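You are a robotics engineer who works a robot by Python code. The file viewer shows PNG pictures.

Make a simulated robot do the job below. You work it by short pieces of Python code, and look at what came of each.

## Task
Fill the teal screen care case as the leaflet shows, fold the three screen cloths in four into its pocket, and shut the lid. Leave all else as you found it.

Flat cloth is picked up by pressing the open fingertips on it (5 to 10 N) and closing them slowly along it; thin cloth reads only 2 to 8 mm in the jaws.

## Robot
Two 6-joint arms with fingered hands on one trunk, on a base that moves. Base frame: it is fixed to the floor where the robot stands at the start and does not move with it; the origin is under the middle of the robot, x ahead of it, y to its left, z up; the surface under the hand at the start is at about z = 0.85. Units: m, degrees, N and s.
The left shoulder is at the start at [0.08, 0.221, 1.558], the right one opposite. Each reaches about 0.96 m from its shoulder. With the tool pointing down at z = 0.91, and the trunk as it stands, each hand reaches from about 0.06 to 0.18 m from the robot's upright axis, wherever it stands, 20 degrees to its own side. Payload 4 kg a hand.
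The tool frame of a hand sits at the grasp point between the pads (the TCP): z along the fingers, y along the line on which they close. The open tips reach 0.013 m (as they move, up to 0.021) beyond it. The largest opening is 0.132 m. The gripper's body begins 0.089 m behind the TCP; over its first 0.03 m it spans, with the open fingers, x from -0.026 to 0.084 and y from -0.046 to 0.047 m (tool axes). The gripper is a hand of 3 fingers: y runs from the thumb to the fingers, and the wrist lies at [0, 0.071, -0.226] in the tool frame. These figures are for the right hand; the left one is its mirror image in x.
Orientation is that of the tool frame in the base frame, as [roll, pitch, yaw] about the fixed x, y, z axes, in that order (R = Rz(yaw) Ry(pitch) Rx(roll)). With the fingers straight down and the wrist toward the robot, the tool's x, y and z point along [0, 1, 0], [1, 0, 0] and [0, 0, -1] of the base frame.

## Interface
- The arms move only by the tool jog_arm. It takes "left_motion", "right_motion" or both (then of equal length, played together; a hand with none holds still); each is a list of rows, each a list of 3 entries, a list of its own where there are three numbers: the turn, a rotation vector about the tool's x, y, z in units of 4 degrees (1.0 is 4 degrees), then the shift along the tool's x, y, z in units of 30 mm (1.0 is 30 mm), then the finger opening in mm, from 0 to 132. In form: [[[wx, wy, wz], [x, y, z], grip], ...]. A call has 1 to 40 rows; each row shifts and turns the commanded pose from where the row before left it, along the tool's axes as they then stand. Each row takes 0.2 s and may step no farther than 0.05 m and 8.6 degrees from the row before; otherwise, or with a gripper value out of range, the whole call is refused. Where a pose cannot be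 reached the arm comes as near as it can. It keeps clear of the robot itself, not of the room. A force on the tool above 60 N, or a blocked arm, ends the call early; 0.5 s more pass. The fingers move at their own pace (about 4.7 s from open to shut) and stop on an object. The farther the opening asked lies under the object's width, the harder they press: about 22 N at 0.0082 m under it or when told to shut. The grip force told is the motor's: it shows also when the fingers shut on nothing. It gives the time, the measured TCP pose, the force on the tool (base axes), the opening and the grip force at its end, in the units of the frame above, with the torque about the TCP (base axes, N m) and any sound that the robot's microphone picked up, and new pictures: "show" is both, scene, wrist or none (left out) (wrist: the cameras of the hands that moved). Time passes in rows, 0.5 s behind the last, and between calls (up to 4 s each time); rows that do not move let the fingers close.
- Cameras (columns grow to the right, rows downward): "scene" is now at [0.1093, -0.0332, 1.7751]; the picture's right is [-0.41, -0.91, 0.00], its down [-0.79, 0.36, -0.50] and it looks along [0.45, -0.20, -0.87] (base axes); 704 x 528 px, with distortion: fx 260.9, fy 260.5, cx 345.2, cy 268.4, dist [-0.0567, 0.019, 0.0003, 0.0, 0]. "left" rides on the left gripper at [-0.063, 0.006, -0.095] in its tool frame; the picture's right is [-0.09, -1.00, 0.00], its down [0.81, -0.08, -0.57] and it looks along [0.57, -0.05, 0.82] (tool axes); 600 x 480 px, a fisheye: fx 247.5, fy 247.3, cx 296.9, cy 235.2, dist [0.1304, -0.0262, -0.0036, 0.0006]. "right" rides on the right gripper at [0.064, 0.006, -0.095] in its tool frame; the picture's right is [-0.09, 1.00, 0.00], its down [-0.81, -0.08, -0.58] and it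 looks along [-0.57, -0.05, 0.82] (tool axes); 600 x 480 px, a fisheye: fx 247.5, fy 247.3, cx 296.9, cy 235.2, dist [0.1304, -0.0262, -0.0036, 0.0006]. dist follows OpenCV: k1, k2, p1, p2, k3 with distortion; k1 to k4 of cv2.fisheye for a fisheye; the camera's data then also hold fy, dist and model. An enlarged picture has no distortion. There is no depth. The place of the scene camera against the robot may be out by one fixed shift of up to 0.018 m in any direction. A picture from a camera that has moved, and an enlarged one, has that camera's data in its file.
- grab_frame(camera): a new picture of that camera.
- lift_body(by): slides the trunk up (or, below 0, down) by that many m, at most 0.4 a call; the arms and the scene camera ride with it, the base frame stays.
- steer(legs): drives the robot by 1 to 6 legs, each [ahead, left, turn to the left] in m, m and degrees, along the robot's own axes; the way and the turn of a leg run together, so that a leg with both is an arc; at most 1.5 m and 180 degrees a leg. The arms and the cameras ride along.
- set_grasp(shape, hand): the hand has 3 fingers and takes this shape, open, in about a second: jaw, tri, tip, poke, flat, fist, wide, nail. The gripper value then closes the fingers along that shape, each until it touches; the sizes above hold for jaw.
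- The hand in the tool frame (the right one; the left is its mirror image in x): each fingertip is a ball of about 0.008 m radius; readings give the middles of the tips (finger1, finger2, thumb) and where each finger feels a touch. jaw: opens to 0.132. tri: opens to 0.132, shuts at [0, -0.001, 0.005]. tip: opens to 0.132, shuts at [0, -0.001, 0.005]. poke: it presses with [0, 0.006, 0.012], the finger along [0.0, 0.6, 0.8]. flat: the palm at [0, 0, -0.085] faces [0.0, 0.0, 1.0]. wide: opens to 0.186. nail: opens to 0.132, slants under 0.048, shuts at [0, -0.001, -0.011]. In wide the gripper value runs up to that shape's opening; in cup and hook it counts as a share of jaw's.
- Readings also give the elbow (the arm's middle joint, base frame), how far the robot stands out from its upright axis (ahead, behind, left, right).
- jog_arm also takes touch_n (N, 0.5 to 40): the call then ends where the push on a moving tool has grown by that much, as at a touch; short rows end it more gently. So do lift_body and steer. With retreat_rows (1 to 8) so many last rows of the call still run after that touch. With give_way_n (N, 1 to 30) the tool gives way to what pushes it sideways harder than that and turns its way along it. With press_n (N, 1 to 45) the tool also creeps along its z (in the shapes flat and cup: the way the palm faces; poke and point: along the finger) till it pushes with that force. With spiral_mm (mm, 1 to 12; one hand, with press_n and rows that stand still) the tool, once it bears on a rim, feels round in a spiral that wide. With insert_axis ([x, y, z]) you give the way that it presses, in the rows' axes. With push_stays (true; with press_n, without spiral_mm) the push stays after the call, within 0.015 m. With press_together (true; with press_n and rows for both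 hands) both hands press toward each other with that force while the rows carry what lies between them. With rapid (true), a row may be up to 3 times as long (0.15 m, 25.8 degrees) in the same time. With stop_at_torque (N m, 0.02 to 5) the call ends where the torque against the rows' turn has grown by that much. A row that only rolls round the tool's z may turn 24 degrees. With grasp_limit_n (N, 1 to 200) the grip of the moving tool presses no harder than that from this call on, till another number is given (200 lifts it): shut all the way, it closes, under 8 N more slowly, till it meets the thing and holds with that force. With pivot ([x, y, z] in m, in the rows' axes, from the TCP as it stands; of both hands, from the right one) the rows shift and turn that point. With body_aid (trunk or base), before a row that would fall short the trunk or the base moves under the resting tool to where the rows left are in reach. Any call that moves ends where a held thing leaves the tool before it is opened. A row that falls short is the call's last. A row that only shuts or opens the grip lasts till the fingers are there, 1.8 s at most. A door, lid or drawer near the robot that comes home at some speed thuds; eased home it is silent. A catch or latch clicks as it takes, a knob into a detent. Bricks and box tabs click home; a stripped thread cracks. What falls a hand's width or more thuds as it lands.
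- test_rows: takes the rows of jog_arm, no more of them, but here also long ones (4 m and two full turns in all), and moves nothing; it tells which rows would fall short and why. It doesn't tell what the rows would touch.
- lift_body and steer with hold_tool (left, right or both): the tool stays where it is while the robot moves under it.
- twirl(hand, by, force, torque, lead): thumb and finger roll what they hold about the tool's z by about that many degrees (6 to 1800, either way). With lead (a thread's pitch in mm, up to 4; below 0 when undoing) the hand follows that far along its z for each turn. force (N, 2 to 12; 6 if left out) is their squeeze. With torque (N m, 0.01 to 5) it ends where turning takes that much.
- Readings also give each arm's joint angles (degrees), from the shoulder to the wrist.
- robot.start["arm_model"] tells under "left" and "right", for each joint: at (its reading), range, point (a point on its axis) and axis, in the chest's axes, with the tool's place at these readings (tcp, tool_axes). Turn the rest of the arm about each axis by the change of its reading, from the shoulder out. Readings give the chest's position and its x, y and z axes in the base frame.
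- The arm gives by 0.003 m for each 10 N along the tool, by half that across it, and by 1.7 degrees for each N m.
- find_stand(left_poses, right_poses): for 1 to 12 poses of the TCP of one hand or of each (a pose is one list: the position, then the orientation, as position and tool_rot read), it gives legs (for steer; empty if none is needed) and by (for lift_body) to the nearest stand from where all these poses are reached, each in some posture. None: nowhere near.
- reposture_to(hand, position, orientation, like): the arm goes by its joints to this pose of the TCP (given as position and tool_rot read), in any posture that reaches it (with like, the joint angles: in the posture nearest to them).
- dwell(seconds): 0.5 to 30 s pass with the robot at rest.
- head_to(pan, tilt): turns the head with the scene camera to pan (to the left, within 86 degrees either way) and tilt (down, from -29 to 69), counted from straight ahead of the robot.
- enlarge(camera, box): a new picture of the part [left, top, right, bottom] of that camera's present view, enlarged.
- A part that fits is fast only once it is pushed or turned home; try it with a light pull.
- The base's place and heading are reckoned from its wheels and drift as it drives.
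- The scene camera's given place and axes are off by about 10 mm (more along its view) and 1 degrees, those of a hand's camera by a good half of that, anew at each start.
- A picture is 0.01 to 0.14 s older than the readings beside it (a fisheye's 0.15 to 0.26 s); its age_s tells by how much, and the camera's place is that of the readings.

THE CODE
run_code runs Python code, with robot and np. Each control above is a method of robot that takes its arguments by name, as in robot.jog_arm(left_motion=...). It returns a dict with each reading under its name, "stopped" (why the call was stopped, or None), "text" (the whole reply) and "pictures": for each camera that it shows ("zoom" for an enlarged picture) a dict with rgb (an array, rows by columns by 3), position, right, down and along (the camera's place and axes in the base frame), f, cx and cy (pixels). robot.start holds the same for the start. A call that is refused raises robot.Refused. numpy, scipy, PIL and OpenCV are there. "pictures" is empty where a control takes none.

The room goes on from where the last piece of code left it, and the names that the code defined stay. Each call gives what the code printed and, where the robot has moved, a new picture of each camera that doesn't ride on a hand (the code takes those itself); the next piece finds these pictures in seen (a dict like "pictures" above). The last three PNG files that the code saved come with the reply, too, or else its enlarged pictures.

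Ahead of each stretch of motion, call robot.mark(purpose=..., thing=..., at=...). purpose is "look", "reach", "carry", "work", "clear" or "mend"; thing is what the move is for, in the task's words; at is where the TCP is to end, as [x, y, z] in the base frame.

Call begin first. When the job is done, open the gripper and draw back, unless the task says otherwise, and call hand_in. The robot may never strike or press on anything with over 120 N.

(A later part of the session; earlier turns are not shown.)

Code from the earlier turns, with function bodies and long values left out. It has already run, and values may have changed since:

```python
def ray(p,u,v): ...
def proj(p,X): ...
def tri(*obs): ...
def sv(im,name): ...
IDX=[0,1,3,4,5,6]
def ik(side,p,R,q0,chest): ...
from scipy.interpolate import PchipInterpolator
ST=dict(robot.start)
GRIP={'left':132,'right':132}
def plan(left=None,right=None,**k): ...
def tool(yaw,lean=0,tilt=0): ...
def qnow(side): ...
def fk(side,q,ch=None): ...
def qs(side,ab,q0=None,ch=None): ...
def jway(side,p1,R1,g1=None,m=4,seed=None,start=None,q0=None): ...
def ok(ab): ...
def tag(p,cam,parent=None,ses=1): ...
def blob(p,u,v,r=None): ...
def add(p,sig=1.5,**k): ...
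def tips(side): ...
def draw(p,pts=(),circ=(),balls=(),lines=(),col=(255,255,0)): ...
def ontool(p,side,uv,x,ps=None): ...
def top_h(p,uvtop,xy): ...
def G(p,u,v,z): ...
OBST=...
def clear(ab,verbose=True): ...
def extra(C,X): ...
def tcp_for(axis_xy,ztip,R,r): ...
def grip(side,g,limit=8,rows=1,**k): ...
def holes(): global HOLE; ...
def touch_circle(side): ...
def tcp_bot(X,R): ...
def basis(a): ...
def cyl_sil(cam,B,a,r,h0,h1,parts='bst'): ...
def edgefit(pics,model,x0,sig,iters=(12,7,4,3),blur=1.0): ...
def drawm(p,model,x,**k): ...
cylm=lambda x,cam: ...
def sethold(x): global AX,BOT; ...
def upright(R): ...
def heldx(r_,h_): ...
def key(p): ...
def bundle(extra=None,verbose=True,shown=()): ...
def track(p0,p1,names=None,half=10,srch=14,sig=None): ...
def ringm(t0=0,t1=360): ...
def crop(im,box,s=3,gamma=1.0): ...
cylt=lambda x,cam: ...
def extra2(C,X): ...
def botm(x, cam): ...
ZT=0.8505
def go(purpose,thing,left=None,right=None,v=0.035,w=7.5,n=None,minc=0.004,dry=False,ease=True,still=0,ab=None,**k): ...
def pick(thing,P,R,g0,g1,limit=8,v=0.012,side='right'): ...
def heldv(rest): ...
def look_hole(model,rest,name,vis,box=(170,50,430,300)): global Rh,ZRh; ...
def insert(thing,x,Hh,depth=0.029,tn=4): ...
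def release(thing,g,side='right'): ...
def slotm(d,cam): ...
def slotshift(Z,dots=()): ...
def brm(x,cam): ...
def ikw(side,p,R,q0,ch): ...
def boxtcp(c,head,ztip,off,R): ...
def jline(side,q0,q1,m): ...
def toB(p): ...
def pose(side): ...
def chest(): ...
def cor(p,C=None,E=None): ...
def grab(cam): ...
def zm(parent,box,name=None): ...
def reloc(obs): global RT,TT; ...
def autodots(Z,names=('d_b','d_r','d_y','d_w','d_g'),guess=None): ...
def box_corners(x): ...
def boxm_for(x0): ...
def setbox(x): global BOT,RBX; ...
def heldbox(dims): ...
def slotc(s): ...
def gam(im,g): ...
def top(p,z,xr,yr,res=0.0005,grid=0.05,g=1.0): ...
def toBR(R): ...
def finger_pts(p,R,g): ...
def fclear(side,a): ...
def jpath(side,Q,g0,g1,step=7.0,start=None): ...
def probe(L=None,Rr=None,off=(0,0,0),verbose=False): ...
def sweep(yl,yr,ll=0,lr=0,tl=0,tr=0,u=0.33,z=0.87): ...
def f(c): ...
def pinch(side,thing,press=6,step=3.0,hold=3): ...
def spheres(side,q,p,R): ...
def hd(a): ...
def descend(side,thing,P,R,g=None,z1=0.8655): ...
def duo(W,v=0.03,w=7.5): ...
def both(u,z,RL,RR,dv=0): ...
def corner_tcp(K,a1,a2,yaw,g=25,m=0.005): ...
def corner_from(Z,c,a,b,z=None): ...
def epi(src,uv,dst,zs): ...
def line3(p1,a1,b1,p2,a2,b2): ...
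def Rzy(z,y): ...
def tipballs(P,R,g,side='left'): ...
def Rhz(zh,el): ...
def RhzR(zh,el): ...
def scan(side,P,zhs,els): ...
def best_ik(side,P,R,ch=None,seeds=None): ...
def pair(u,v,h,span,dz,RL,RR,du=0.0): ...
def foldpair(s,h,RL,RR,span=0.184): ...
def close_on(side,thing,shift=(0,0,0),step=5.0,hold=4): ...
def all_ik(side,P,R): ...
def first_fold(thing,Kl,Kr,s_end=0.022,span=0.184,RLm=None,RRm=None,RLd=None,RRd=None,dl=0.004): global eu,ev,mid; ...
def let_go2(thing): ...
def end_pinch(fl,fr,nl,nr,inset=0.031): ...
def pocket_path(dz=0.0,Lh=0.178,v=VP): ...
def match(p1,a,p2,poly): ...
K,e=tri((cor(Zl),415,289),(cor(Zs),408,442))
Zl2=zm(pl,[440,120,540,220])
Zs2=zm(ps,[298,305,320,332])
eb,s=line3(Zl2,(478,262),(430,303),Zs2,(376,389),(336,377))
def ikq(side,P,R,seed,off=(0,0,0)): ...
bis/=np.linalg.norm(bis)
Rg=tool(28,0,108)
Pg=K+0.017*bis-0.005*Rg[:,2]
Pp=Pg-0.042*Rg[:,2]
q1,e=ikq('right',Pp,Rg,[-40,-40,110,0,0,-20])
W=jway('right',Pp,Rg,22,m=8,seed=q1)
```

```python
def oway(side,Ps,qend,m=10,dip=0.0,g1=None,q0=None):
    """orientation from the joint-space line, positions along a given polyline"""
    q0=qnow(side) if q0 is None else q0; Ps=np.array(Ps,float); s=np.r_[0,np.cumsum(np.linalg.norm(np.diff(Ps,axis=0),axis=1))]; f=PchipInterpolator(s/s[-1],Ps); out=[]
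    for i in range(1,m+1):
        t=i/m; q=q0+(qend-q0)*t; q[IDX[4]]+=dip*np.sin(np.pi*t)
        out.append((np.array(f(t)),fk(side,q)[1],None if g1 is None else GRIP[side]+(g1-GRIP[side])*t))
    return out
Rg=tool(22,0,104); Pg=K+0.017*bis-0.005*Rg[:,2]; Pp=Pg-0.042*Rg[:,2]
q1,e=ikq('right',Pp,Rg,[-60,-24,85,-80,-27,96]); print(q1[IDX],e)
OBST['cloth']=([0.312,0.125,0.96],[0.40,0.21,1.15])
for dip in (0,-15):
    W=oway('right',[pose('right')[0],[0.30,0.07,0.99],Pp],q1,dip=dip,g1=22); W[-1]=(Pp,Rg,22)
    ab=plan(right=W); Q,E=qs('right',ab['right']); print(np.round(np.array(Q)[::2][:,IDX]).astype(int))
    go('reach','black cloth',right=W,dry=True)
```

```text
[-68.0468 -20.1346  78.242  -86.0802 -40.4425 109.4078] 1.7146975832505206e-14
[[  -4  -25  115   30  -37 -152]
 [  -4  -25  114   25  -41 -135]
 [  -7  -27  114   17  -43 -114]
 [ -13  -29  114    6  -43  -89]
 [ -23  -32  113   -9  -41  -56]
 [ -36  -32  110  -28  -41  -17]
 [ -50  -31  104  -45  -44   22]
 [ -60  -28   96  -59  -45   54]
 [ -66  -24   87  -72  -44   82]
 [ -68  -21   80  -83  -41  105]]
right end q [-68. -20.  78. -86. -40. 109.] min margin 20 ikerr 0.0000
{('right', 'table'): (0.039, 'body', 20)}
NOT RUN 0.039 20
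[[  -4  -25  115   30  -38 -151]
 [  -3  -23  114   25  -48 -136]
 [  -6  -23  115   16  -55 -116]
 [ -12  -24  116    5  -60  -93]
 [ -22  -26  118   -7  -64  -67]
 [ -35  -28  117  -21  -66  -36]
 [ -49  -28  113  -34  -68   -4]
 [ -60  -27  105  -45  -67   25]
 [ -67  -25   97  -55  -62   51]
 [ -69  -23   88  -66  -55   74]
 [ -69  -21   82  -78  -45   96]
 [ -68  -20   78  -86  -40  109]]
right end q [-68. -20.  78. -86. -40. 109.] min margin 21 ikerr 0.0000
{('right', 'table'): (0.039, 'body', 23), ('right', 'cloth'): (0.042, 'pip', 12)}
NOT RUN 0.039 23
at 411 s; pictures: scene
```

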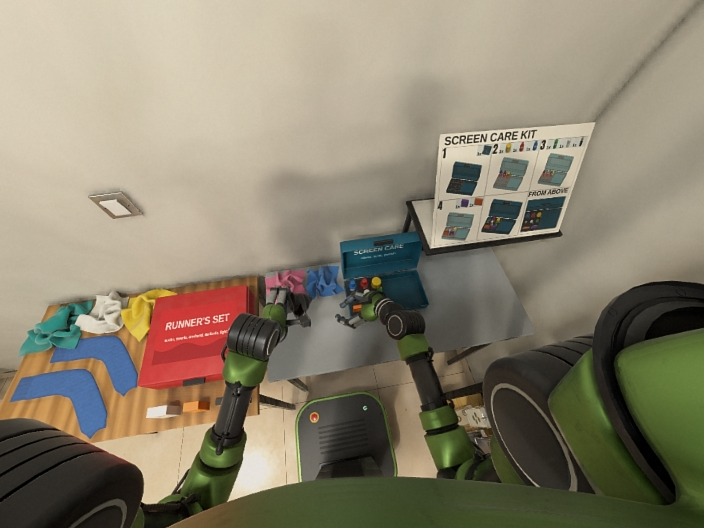

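```python
W=oway('right',[pose('right')[0],[0.30,0.07,0.99],Pp],q1,dip=0,g1=22); W[-1]=(Pp,Rg,22)
r=go('reach','black cloth',right=W,still=2); print(ST['right_joint angles'])
del OBST['cloth']
pl=grab('left'); pr=grab('right'); ps=grab('scene')
Zl=zm(pl,[440,110,560,230]); Zr=zm(pr,[200,130,400,330])
sv(gam(draw(Zl,pts=[K],balls=tipballs(*pose('right'),22)),0.6),'l.png'); sv(gam(draw(Zr,pts=[K]),0.6),'r.png')
```

```text
right end q [-68. -20.  78. -86. -40. 109.] min margin 20 ikerr 0.0000
{('right', 'table'): (0.039, 'body', 20)}
t 415.1 stopped: None chest z 1.5574 []
  right [0.2849 0.1354 0.9655] err [ 0.   0.5 -0.1] [ 0.2 -0.   0.2] F [ 1.2 -0.7  1.4] w 0.0218 gf 0.1
[-68.5, -20.3, 0.0, 78.3, -86.5, -40.7, 110.1]
at 415 s; pictures: scene, l.png, r.png
```

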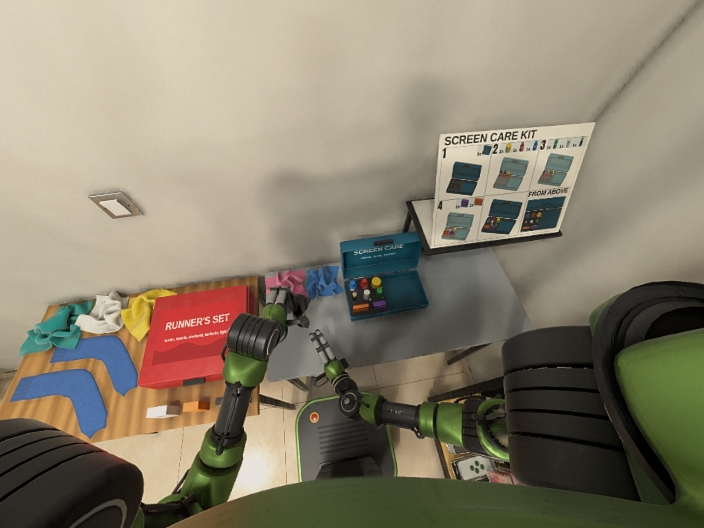

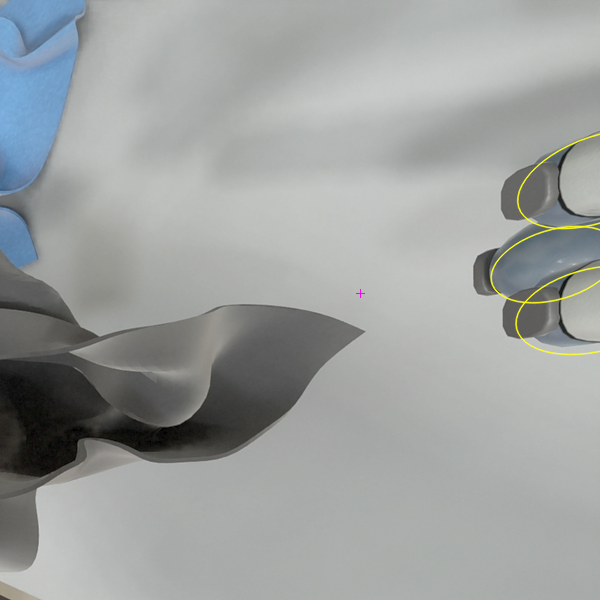

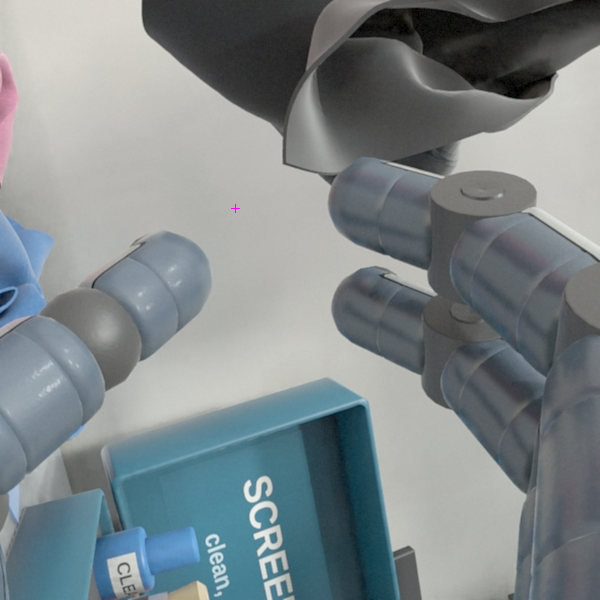

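```python
Zr=zm(pr,[230,90,400,226]); sv(gam(Zr['rgb'],0.6),'r.png')
Zr0=zm(pr,[200,130,400,330])
K,e=tri((cor(Zl),365,331),(cor(Zr0),283,165)); print(K,e)
for a in [(340,346),(320,370),(300,398),(260,438),(220,459)]:
    print('b',a,match(Zl,a,Zr0,[(283,165),(284,135),(288,105),(300,78),(318,58),(335,42),(355,25),(380,5)]))
for a in [(340,320),(310,311),(270,305),(225,306),(200,315),(150,332)]:
    print('d',a,match(Zl,a,Zr0,[(283,165),(330,176),(400,163),(440,145),(480,132),(520,120),(550,95)]))
```

```text
[0.3098 0.1539 0.9764] [0.0003, 0.0003]
b (340, 346) (array([0.3122, 0.1579, 0.9779]), [0.0001, 0.0001])
b (320, 370) (array([0.313 , 0.1639, 0.9799]), [0.0, 0.0])
b (300, 398) (array([0.3131, 0.1704, 0.9838]), [0.0001, 0.0001])
b (260, 438) (array([0.3131, 0.1793, 0.9975]), [0.0, 0.0])
b (220, 459) (array([0.3163, 0.1841, 1.0059]), [0.0006, 0.0006])
d (340, 320) (array([0.3138, 0.1519, 0.9809]), [0.0, 0.0])
d (310, 311) (array([0.3186, 0.1503, 0.9853]), [0.0, 0.0])
d (270, 305) (array([0.3255, 0.1495, 0.9881]), [0.0, 0.0])
d (225, 306) (array([0.3344, 0.1505, 0.9873]), [0.0, 0.0])
d (200, 315) (array([0.3265, 0.1511, 1.0223]), [0.0, 0.0])
d (150, 332) (array([0.3263, 0.1539, 1.0436]), [0.0001, 0.0001])
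at 415 s; pictures: r.png
```

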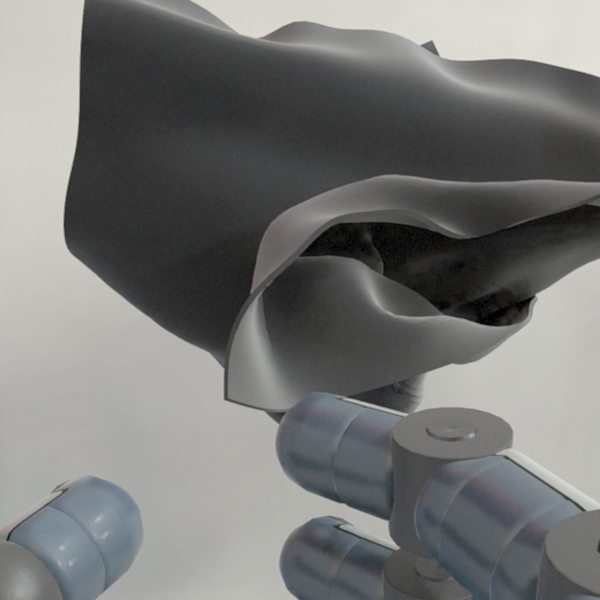

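```python
bis=np.array([0.56,0.41,0.72]); bis/=np.linalg.norm(bis)
Rg=tool(24,0,115); Pg=K+0.018*bis-0.005*Rg[:,2]-0.001*Rg[:,1]
r=go('reach','black cloth',right=[(Pg-0.02*Rg[:,2]-0.003*Rg[:,1],Rg,22),(Pg,Rg,22)],v=0.009,w=4,still=2)
pl=grab('left'); pr=grab('right')
Zl=zm(pl,[450,110,570,230]); Zr=zm(pr,[230,150,390,290])
sv(gam(Zl['rgb'],0.6),'l.png'); sv(gam(draw(Zr,pts=[K]),0.6),'r.png')
```

```text
right end q [ -61.  -13.   68. -112.  -39.  129.] min margin 40 ikerr 0.0000
{('right', 'table'): (0.027, 'body2', 4)}
t 417.0 stopped: None chest z 1.5574 []
  right [0.316  0.1599 0.9865] err [-0.1  0.4  0.1] [-0.   0.1 -0.2] F [ 1.3 -0.3  1.1] w 0.0218 gf 0.1
at 417 s; pictures: scene, l.png, r.png
```

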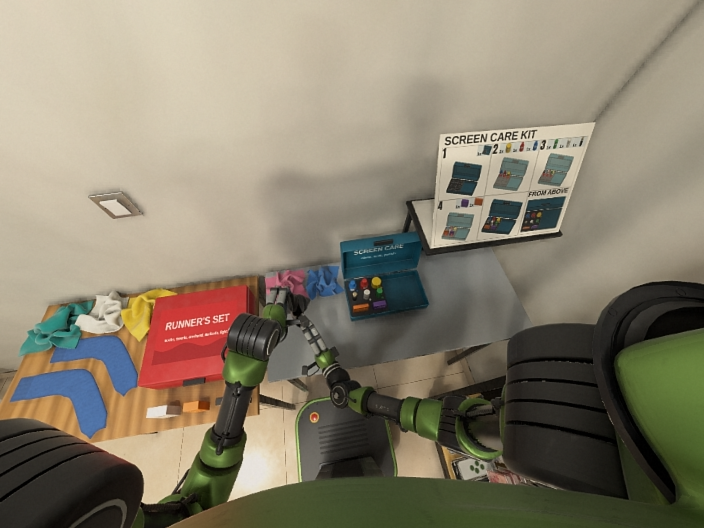

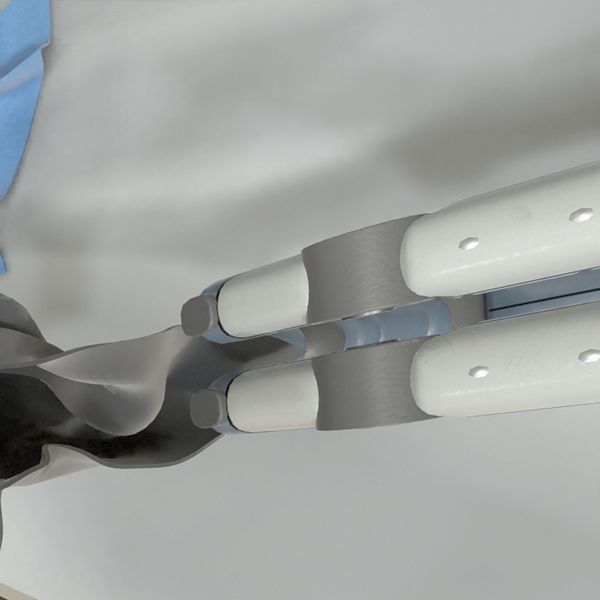

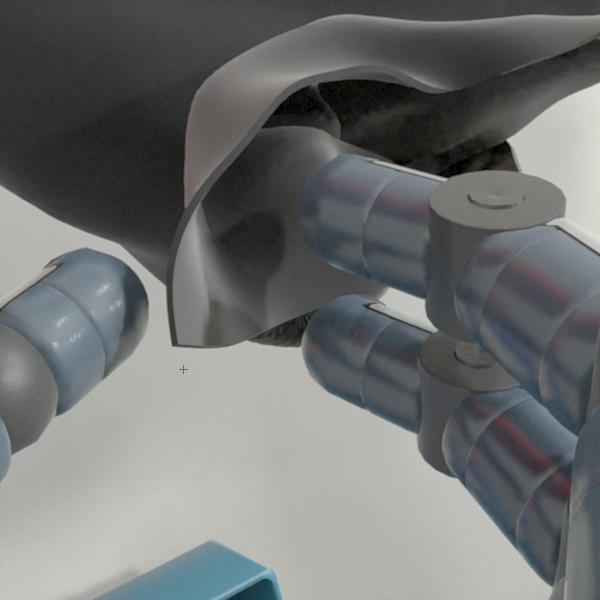

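```python
r=close_on('right','black cloth',shift=(0.001,0,0.003))
pl=grab('left'); pr=grab('right')
Zl=zm(pl,[450,110,570,230]); Zr=zm(pr,[230,150,390,290])
sv(gam(Zl['rgb'],0.6),'l.png'); sv(gam(Zr['rgb'],0.6),'r.png')
```

```text
closed None 0.005 22.0
at 420 s; pictures: scene, l.png, r.png
```

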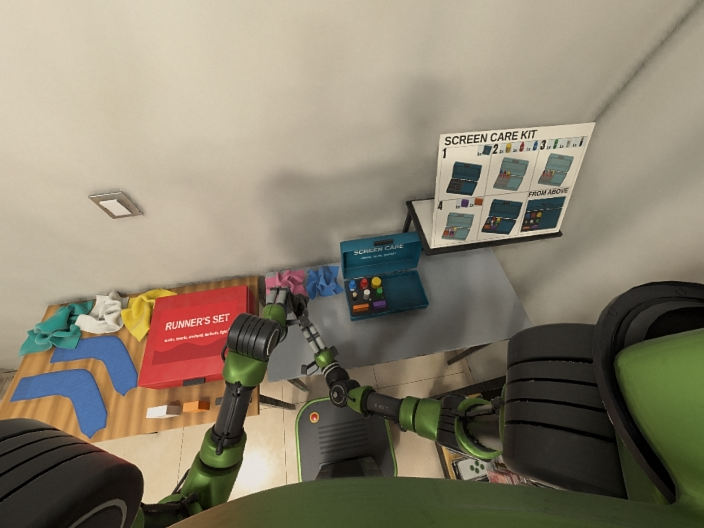

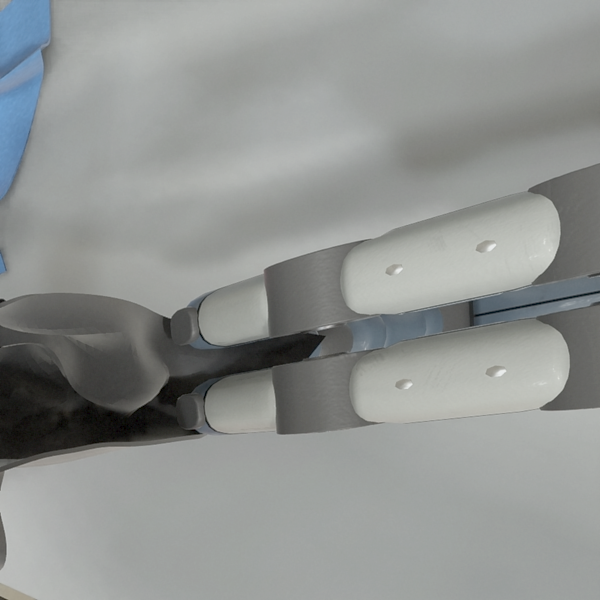

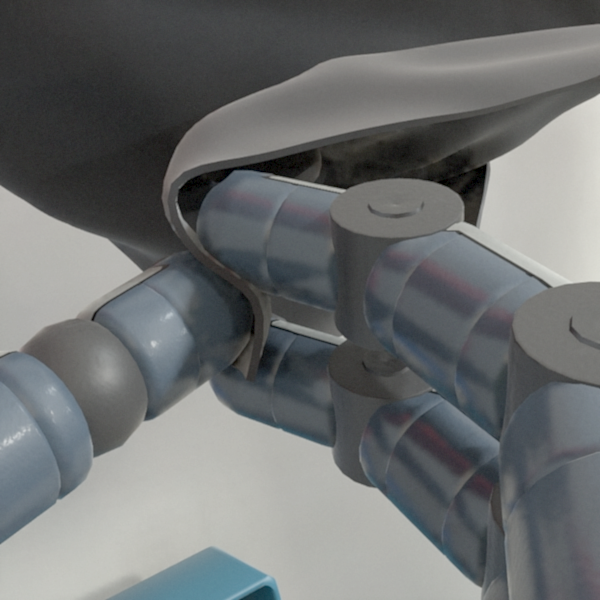

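```python
H0=1.08; V0=0.195; UR=0.172; SP=0.184
for RL in [tool(-88,0,48),tool(-80,3,52),tool(-75,5,55),tool(-85,8,45)]:
    q,e=ikq('left',[UR+SP,V0,H0],RL,[-2,-3,113,8,-109,-83]); print(q[IDX].round(),round(e,4))
RL0=tool(-82,3,50); RR0=tool(-88,24,0)
qr,e=ikq('right',[UR,V0,H0],RR0,[-70,-19,127,-3,-64,152]); print(qr[IDX].round(),e)
ql,e=ikq('left',[UR+SP,V0,H0],RL0,[-2,-3,113,8,-109,-83]); print(ql[IDX].round(),e)
WR=oway('right',[pose('right')[0],[0.255,0.15,1.02],[0.2,0.17,1.06],[UR,V0,H0]],qr,m=6); WL=oway('left',[pose('left')[0],[0.36,0.195,1.12],[UR+SP,V0,H0]],ql,m=6)
WR[-1]=([UR,V0,H0],RR0,None); WL[-1]=([UR+SP,V0,H0],RL0,None)
ab=duo([((a[0],a[1]),(b[0],b[1])) for a,b in zip(WL,WR)],v=0.02,w=7)
print(np.round(np.array(qs('right',ab['right'])[0])[::2][:,IDX]).astype(int))
go('carry','black cloth',ab=ab,dry=True)
```

```text
[  -1.   -2.  116.    9. -113.  -83.] 0.0
[   0.   -7.  119.   12. -107.  -77.] 0.0
[   1.  -10.  121.   14. -102.  -73.] 0.0
[  -4.   -7.  121.    4. -106.  -80.] 0.0
[-71. -18. 130.  -4. -67. 150.] 2.558734328574352e-11
[  -1.   -6.  119.   10. -108.  -78.] 7.415205337381722e-13
rows 21 span [0.169 0.166 0.163 0.16  0.158 0.156 0.155 0.154 0.153 0.153 0.154 0.155 0.156 0.158 0.161 0.165 0.169 0.173 0.178 0.182 0.184]
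[[ -63  -13   68 -108  -41  129]
 [ -72  -12   70  -95  -51  134]
 [ -79  -11   74  -85  -59  139]
 [ -84  -11   80  -76  -65  144]
 [ -86  -12   88  -68  -68  148]
 [ -87  -12   97  -60  -71  152]
 [ -87  -13  106  -51  -72  154]
 [ -85  -15  115  -41  -72  156]
 [ -81  -16  122  -29  -70  156]
 [ -75  -17  128  -13  -68  152]
 [ -71  -18  130   -4  -67  150]]
left end q [  -1.   -6.  119.   10. -108.  -78.] min margin 7 ikerr 0.0000
right end q [-71. -18. 130.  -4. -67. 150.] min margin 16 ikerr 0.0000
{('right', 'table'): (0.04, 'body2', 1), 'arms': (0.032, 'fore0', 'body', 20)}
NOT RUN 0.032 21
at 420 s; pictures: scene
```

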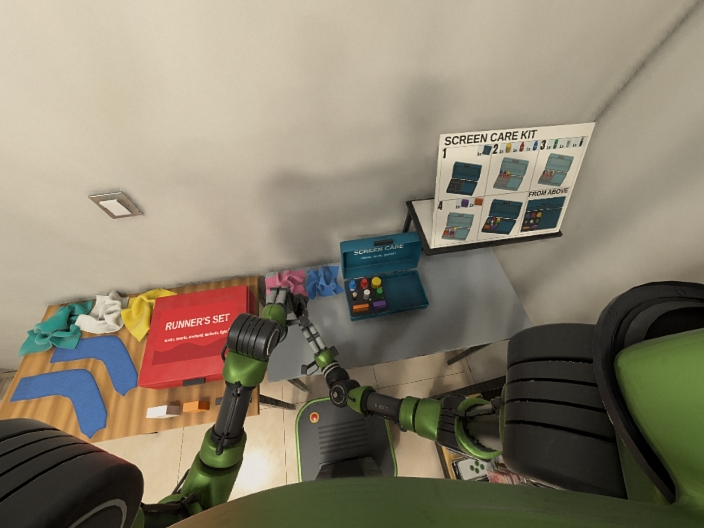

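```python
SP=0.180; WL[-1]=([UR+SP,V0,H0],RL0,None)
ab=duo([((a[0],a[1]),(b[0],b[1])) for a,b in zip(WL,WR)],v=0.02,w=7)
r=go('carry','black cloth',ab=ab,still=3)
pl=grab('left'); pr=grab('right'); ps=grab('scene')
Zs=zm(ps,[255,280,365,400])
sv(gam(pl['rgb'],0.6),'l.png'); sv(gam(pr['rgb'],0.6),'r.png'); sv(gam(Zs['rgb'],0.6),'s.png')
```

```text
rows 21 span [0.169 0.166 0.163 0.16  0.158 0.156 0.155 0.154 0.153 0.153 0.154 0.155 0.156 0.158 0.161 0.165 0.169 0.173 0.176 0.179 0.18 ]
left end q [  -1.   -7.  119.   10. -108.  -78.] min margin 7 ikerr 0.0000
right end q [-71. -18. 130.  -4. -67. 150.] min margin 16 ikerr 0.0000
{('right', 'table'): (0.04, 'body2', 1), 'arms': (0.032, 'fore0', 'body2', 17)}
t 425.1 stopped: None chest z 1.5574 []
  left [0.3524 0.1952 1.0799] err [ 0.4  0.2 -0.1] [ 0.  -0.2 -0.1] F [-0.7  1.   1.6] w 0.0043 gf 21.4
  right [0.1718 0.195  1.0796] err [-0.2  0.  -0.4] [ 0.1 -0.2  0.2] F [ 0.4 -0.1  0.2] w 0.004 gf 21.8
at 425 s; pictures: scene, l.png, r.png, s.png
```

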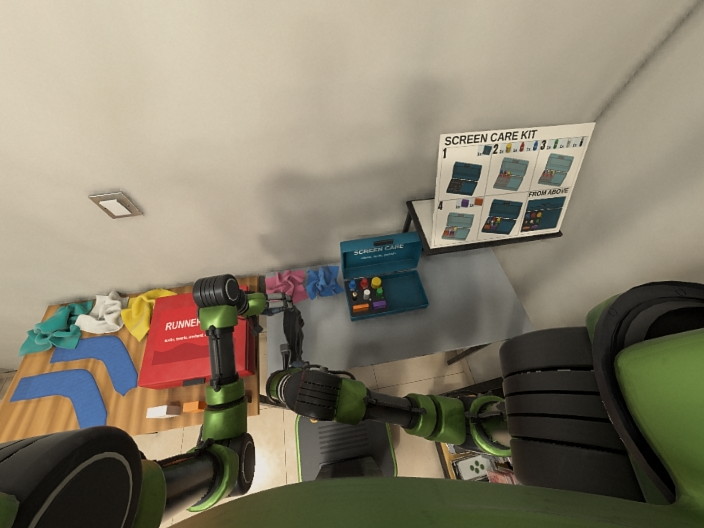

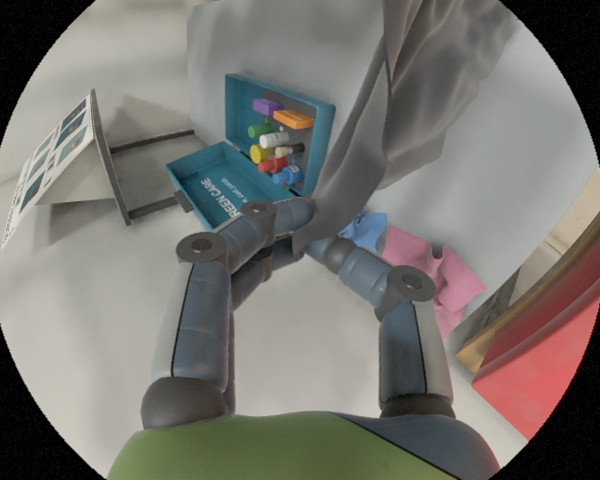

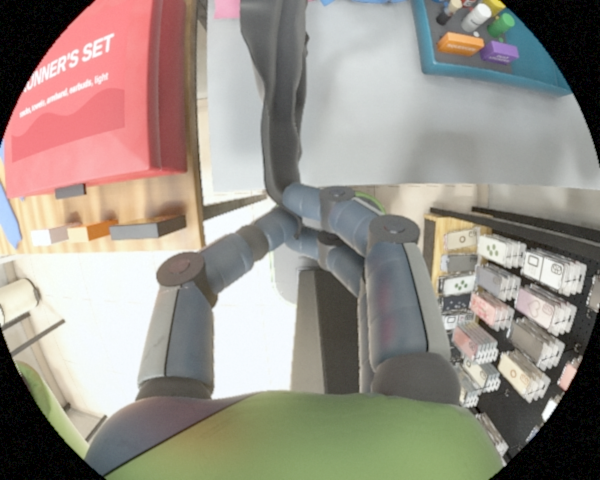

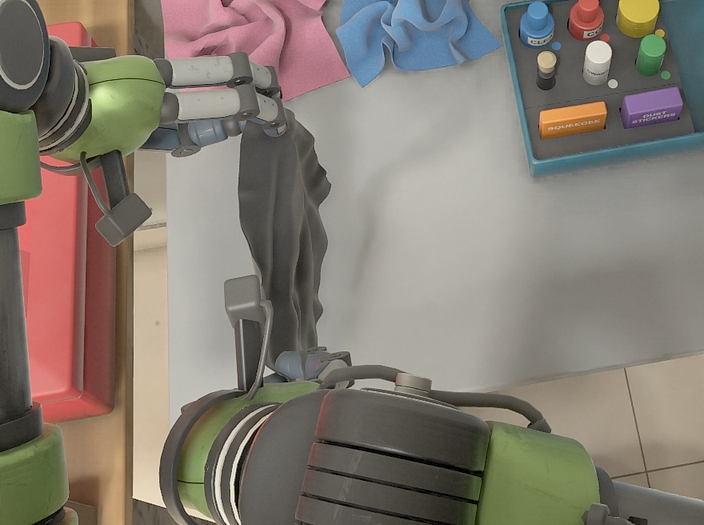

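```python
Zl=zm(pl,[300,0,560,260]); Zs=zm(ps,[272,295,322,375]); Zr=zm(pr,[180,0,400,220])
sv(gam(Zl['rgb'],0.7),'l.png'); sv(gam(Zs['rgb'],0.6),'s.png'); sv(gam(Zr['rgb'],0.7),'r.png')
print(cor(pl)['position'])
for X in [[0.365,0.195,0.88],[0.16,0.195,0.88],[0.365,0.195,0.98]]: print(X,proj(cor(Zl),np.array(X)),proj(cor(Zs),np.array(X)),proj(cor(Zr),np.array(X)))
```

```text
[0.2675 0.2582 1.1505]
[0.365, 0.195, 0.88] [[202.6906 495.8776]] [[364.7969 184.6872]] [[306.5383 232.899 ]]
[0.16, 0.195, 0.88] [[501.7956  31.1433]] [[392.845  577.4154]] [[323.3451 579.7528]]
[0.365, 0.195, 0.98] [[143.2625 525.395 ]] [[334.4457 121.2469]] [[292.2863  75.1386]]
at 425 s; pictures: l.png, s.png, r.png
```

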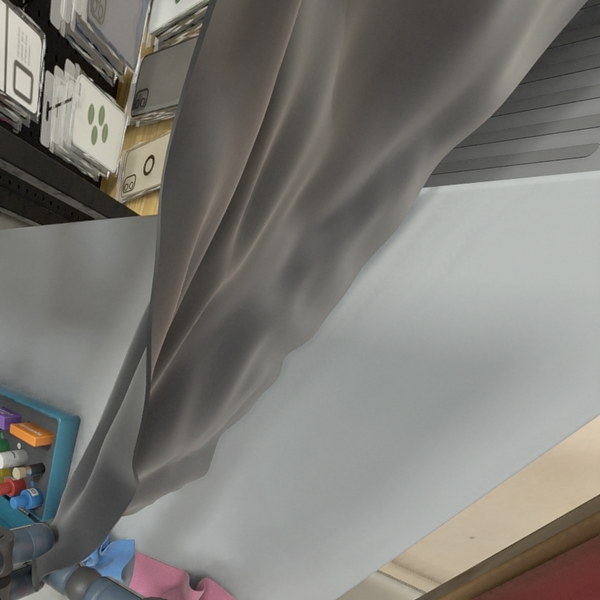

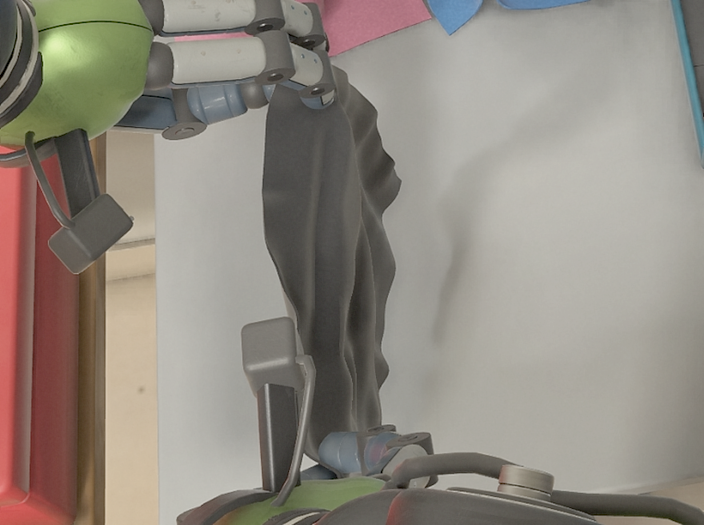

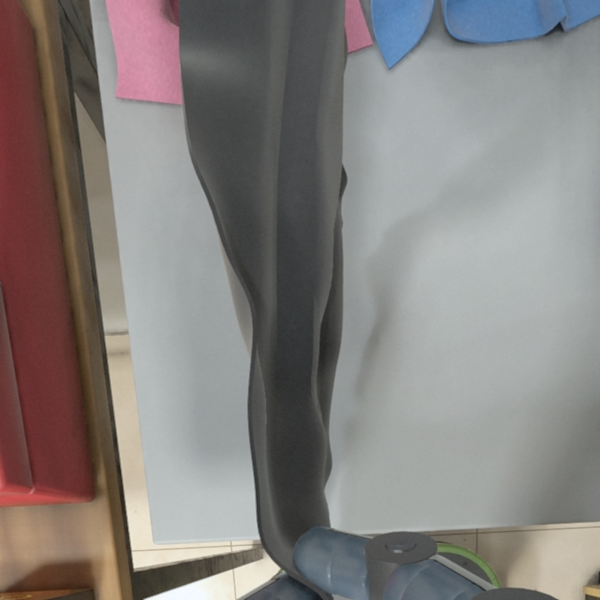

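```python
Zl2=zm(pl,[380,120,460,200]); Zs2=zm(ps,[295,305,320,335]); Zl3=zm(pl,[440,0,540,100])
sv(gam(Zl2['rgb'],0.7),'l.png'); sv(gam(Zs2['rgb'],0.6),'s.png'); sv(gam(Zl3['rgb'],0.7),'r.png')
print(tri((cor(Zl),208,475),(cor(Zs),400,182)))
for a in [(222,432),(250,405),(280,375),(283,358),(310,340),(360,275),(420,195),(445,155),(495,115),(580,5)]:
    o,d=ray(cor(Zl),*a); X=o+d*(0.185-o[1])/d[1]; print(a,X.round(3))
```

```text
(array([0.3649, 0.1796, 0.8504]), [0.0086, 0.0086])
(222, 432) [0.311 0.185 0.895]
(250, 405) [0.294 0.185 0.867]
(280, 375) [0.273 0.185 0.838]
(283, 358) [0.264 0.185 0.858]
(310, 340) [0.25  0.185 0.819]
(360, 275) [0.213 0.185 0.8  ]
(420, 195) [0.175 0.185 0.784]
(445, 155) [0.162 0.185 0.79 ]
(495, 115) [0.132 0.185 0.733]
(580, 5) [0.093 0.185 0.715]
at 425 s; pictures: l.png, s.png, r.png
```

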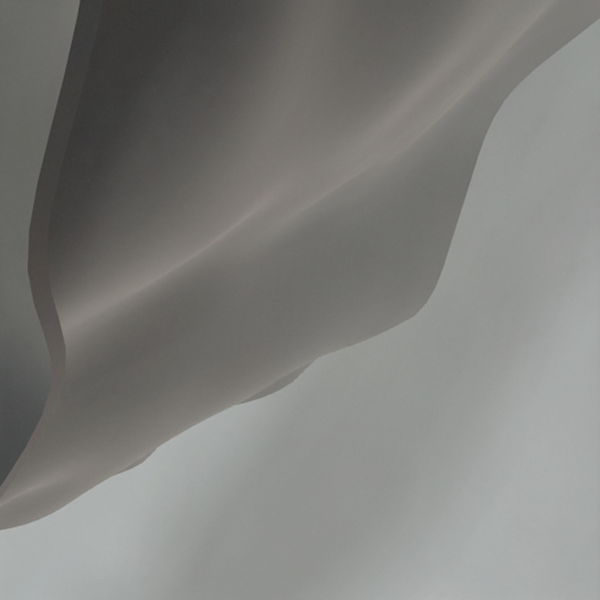

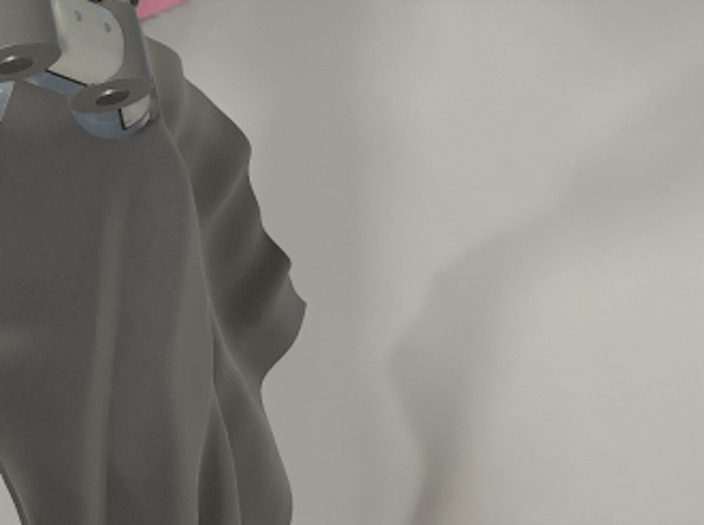

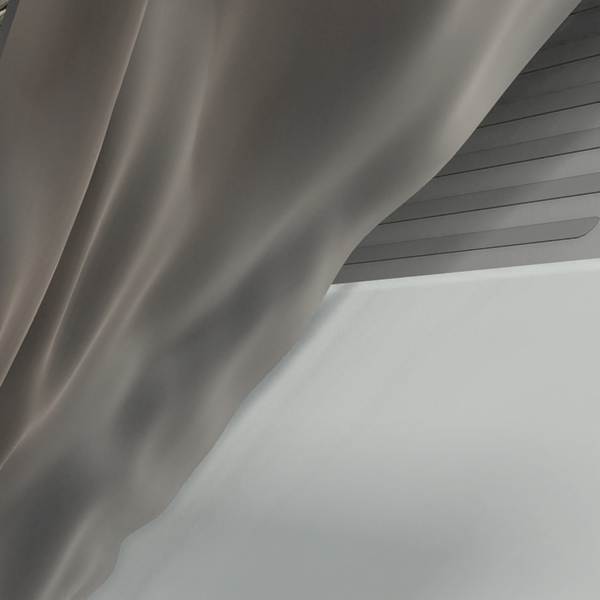

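```python
print(cor(pr)['position'])
print(tri((cor(Zr),347,178),(cor(Zs2),305,302)))
for z in (0.87,0.89,0.91,0.95): print(z,G(Zs2,305,302,z).round(3),G(Zr,347,178,z).round(3),G(Zs,395,270,z).round(3),G(Zs,388,372,z).round(3),G(Zl2,425,310,z).round(3),G(Zl,445,155,z).round(3))
L=epi(Zs2,(305,302),None,np.linspace(0.86,0.96,21))
sv(gam(draw(Zl2,lines=[L],pts=L[::4]),0.7),'l.png')
Zr2=zm(pr,[270,30,340,100]); sv(gam(draw(Zr2,lines=[L],pts=L[::4]),0.7),'r.png')
```

```text
[0.189  0.1866 1.2054]
(array([0.3394, 0.1702, 0.9585]), [0.0047, 0.0047])
0.87 [0.368 0.176 0.87 ] [0.397 0.169 0.87 ] [0.317 0.183 0.87 ] [0.263 0.191 0.87 ] [0.351 0.185 0.87 ] [0.185 0.201 0.87 ]
0.89 [0.361 0.174 0.89 ] [0.385 0.171 0.89 ] [0.311 0.181 0.89 ] [0.258 0.189 0.89 ] [0.345 0.19  0.89 ] [0.191 0.205 0.89 ]
0.91 [0.354 0.171 0.91 ] [0.373 0.172 0.91 ] [0.305 0.178 0.91 ] [0.253 0.186 0.91 ] [0.339 0.196 0.91 ] [0.197 0.209 0.91 ]
0.95 [0.34  0.167 0.95 ] [0.348 0.174 0.95 ] [0.293 0.174 0.95 ] [0.243 0.181 0.95 ] [0.327 0.206 0.95 ] [0.209 0.218 0.95 ]
at 425 s; pictures: l.png, r.png
```

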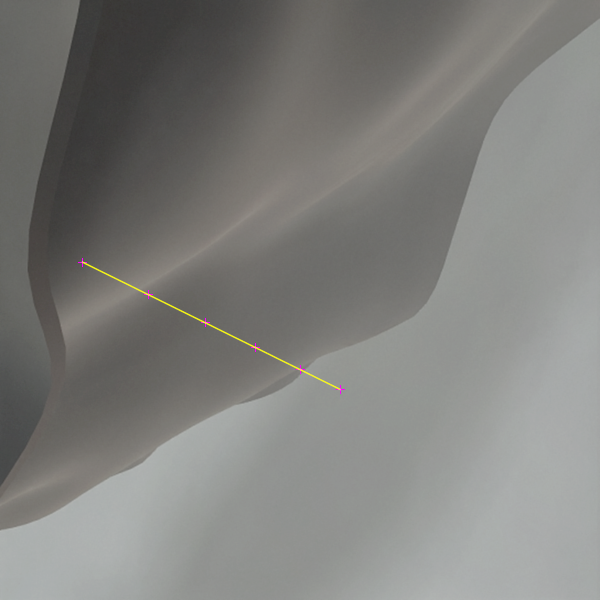

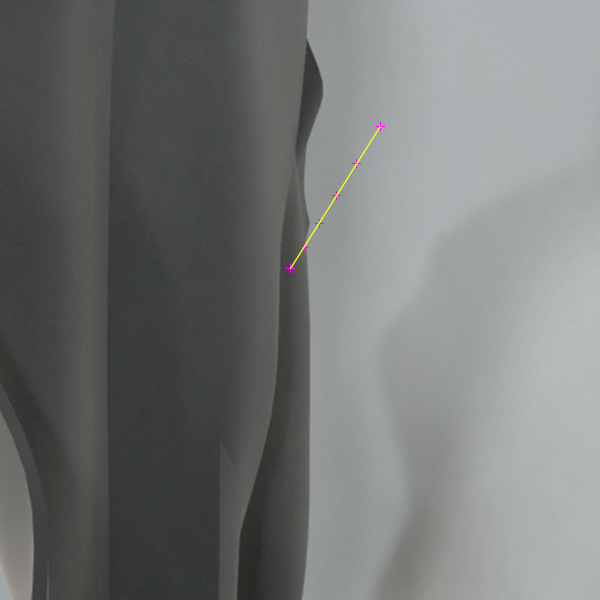

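```python
def upair(v,h,RL,RR,span=None,ur=None,dz=0.0,dv=0.0):
    span=span or SP; ur=ur or UR
    return (([ur+span,v+dv,h+dz],RL),([ur,v,h],RR))
SP=0.183
RL1=tool(-85,1,48); RL2=tool(-88,-3,45); RR1=tool(-86,24,0); RR2=tool(-88,24,4)
ab=duo([upair(0.238,1.064,RL0,RR1),upair(0.225,1.044,RL1,RR1),upair(0.195,1.024,RL1,RR0)],v=0.011)
r=go('work','black cloth',ab=ab,still=2)
pl=grab('left'); pr=grab('right'); ps=grab('scene')
Zl=zm(pl,[320,0,580,260]); Zs=zm(ps,[265,295,325,380])
sv(gam(Zl['rgb'],0.7),'l.png'); sv(gam(Zs['rgb'],0.6),'s.png'); sv(gam(pr['rgb'],0.7),'r.png')
```

```text
rows 12 span [0.181 0.182 0.182 0.183 0.183 0.183 0.183 0.183 0.183 0.183 0.183 0.183]
left end q [  -2.   -6.  110.    8. -102.  -82.] min margin 7 ikerr 0.0000
right end q [-71. -20. 122.  -4. -57. 151.] min margin 18 ikerr 0.0000
{'arms': (0.008, 'fore0', 'body', 4)}
t 428.2 stopped: None chest z 1.5574 []
  left [0.3551 0.1949 1.0234] err [ 0.1 -0.1 -0.6] [0.1 0.  0.3] F [-0.7  1.7  0.9] w 0.0043 gf 22.1
  right [0.1719 0.1943 1.024 ] err [-0.1 -0.7  0. ] [-0.2  0.1  0.2] F [-0.2 -0.   0.5] w 0.004 gf 22.6
at 428 s; pictures: scene, l.png, s.png, r.png
```

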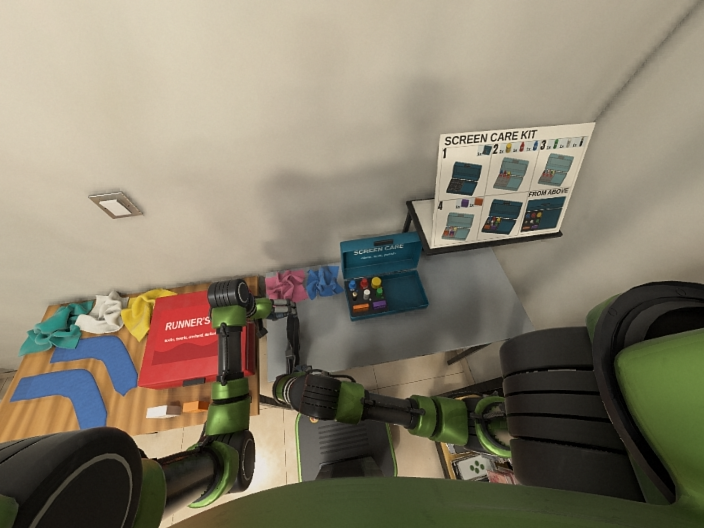

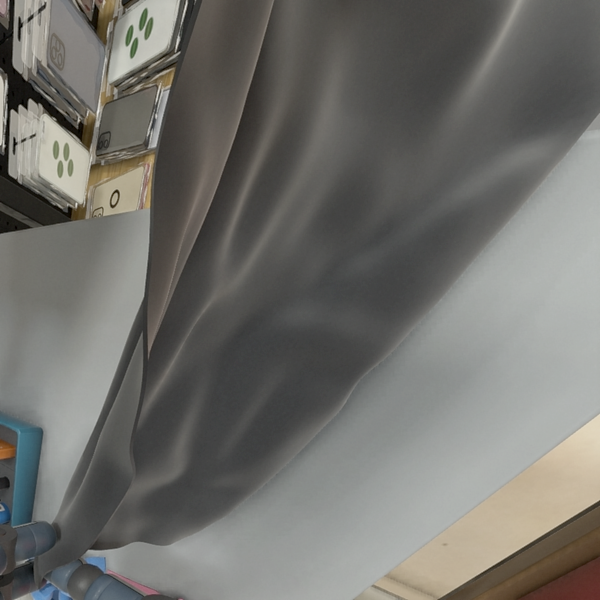

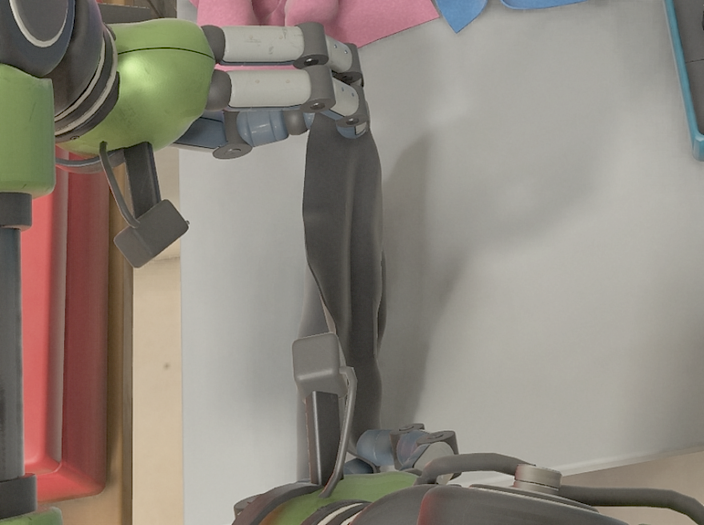

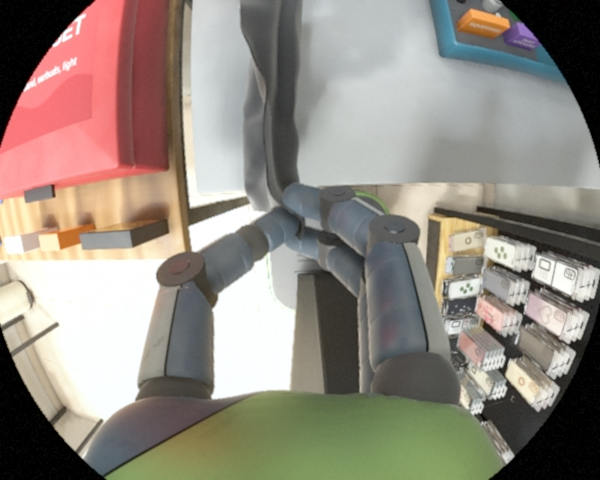

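```python
Zl=zm(pl,[370,140,490,260]); Zr=zm(pr,[215,110,335,230]); Zs=zm(ps,[275,325,315,380])
sv(gam(Zl['rgb'],0.7),'l.png'); sv(gam(Zs['rgb'],0.6),'s.png'); sv(gam(Zr['rgb'],0.9),'r.png')
for a in [(246,120),(245,160),(248,195),(258,210)]: print(G(pr,*a,ZT+0.004).round(3))
```

```text
[0.272 0.249 0.854]
[0.224 0.253 0.854]
[0.183 0.252 0.854]
[0.164 0.241 0.854]
at 428 s; pictures: l.png, s.png, r.png
```

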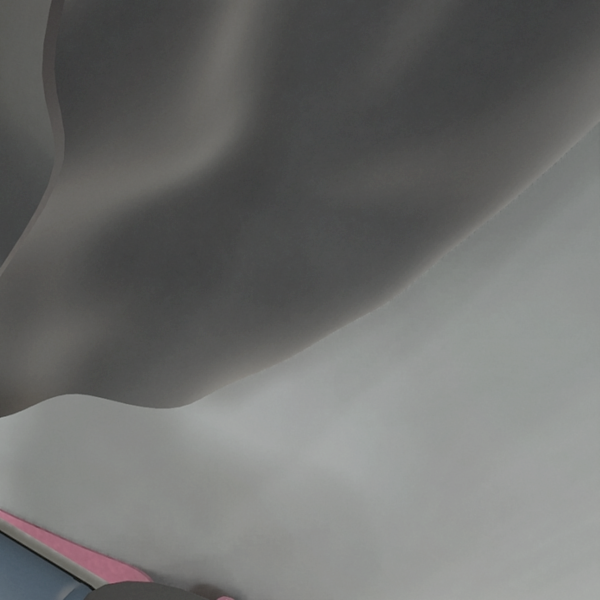

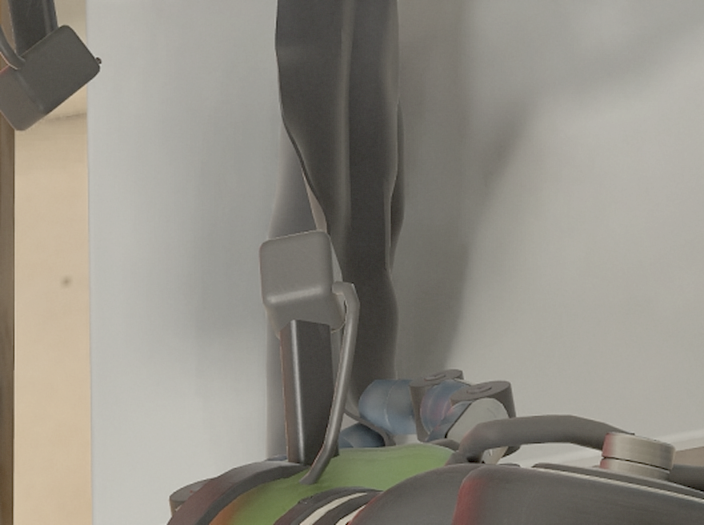

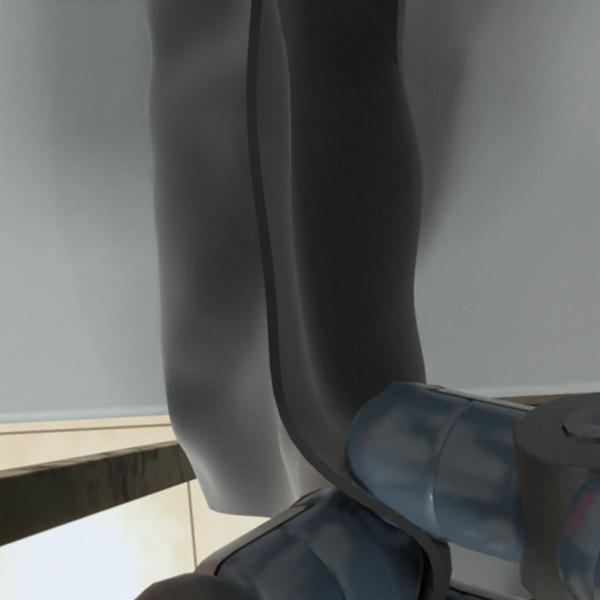

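```python
ab=duo([upair(0.172,1.036,RL1,RR0),upair(0.14,1.036,RL1,RR0)],v=0.009)
r=go('work','black cloth',ab=ab,still=2)
def views(bl=[340,20,580,260],br=[170,40,370,240],bs=[270,295,335,385],g=0.7):
    global pl,pr,ps,Zl,Zr,Zs
    pl=grab('left'); pr=grab('right'); ps=grab('scene')
    Zl=zm(pl,bl); Zr=zm(pr,br); Zs=zm(ps,bs)
    sv(gam(Zl['rgb'],g),'l.png'); sv(gam(Zr['rgb'],g),'r.png'); sv(gam(Zs['rgb'],g),'s.png')
views()
```

```text
rows 8 span [0.183 0.183 0.183 0.183 0.183 0.183 0.183 0.183]
left end q [ -11.   -5.  111.    8. -103.  -72.] min margin 11 ikerr 0.0000
right end q [-66. -28. 130.   0. -56. 145.] min margin 17 ikerr 0.0000
{'arms': (0.041, 'fore0', 'body', 1)}
t 430.6 stopped: None chest z 1.5574 []
  left [0.3547 0.14   1.0365] err [-0.3 -0.   0.5] [ 0.1  0.1 -0.2] F [-1.2  1.5  0.4] w 0.0043 gf 22.0
  right [0.172  0.1402 1.0358] err [-0.   0.2 -0.2] [ 0.1 -0.2 -0.2] F [0.5 0.5 0.4] w 0.004 gf 22.3
at 431 s; pictures: scene, l.png, r.png, s.png
```

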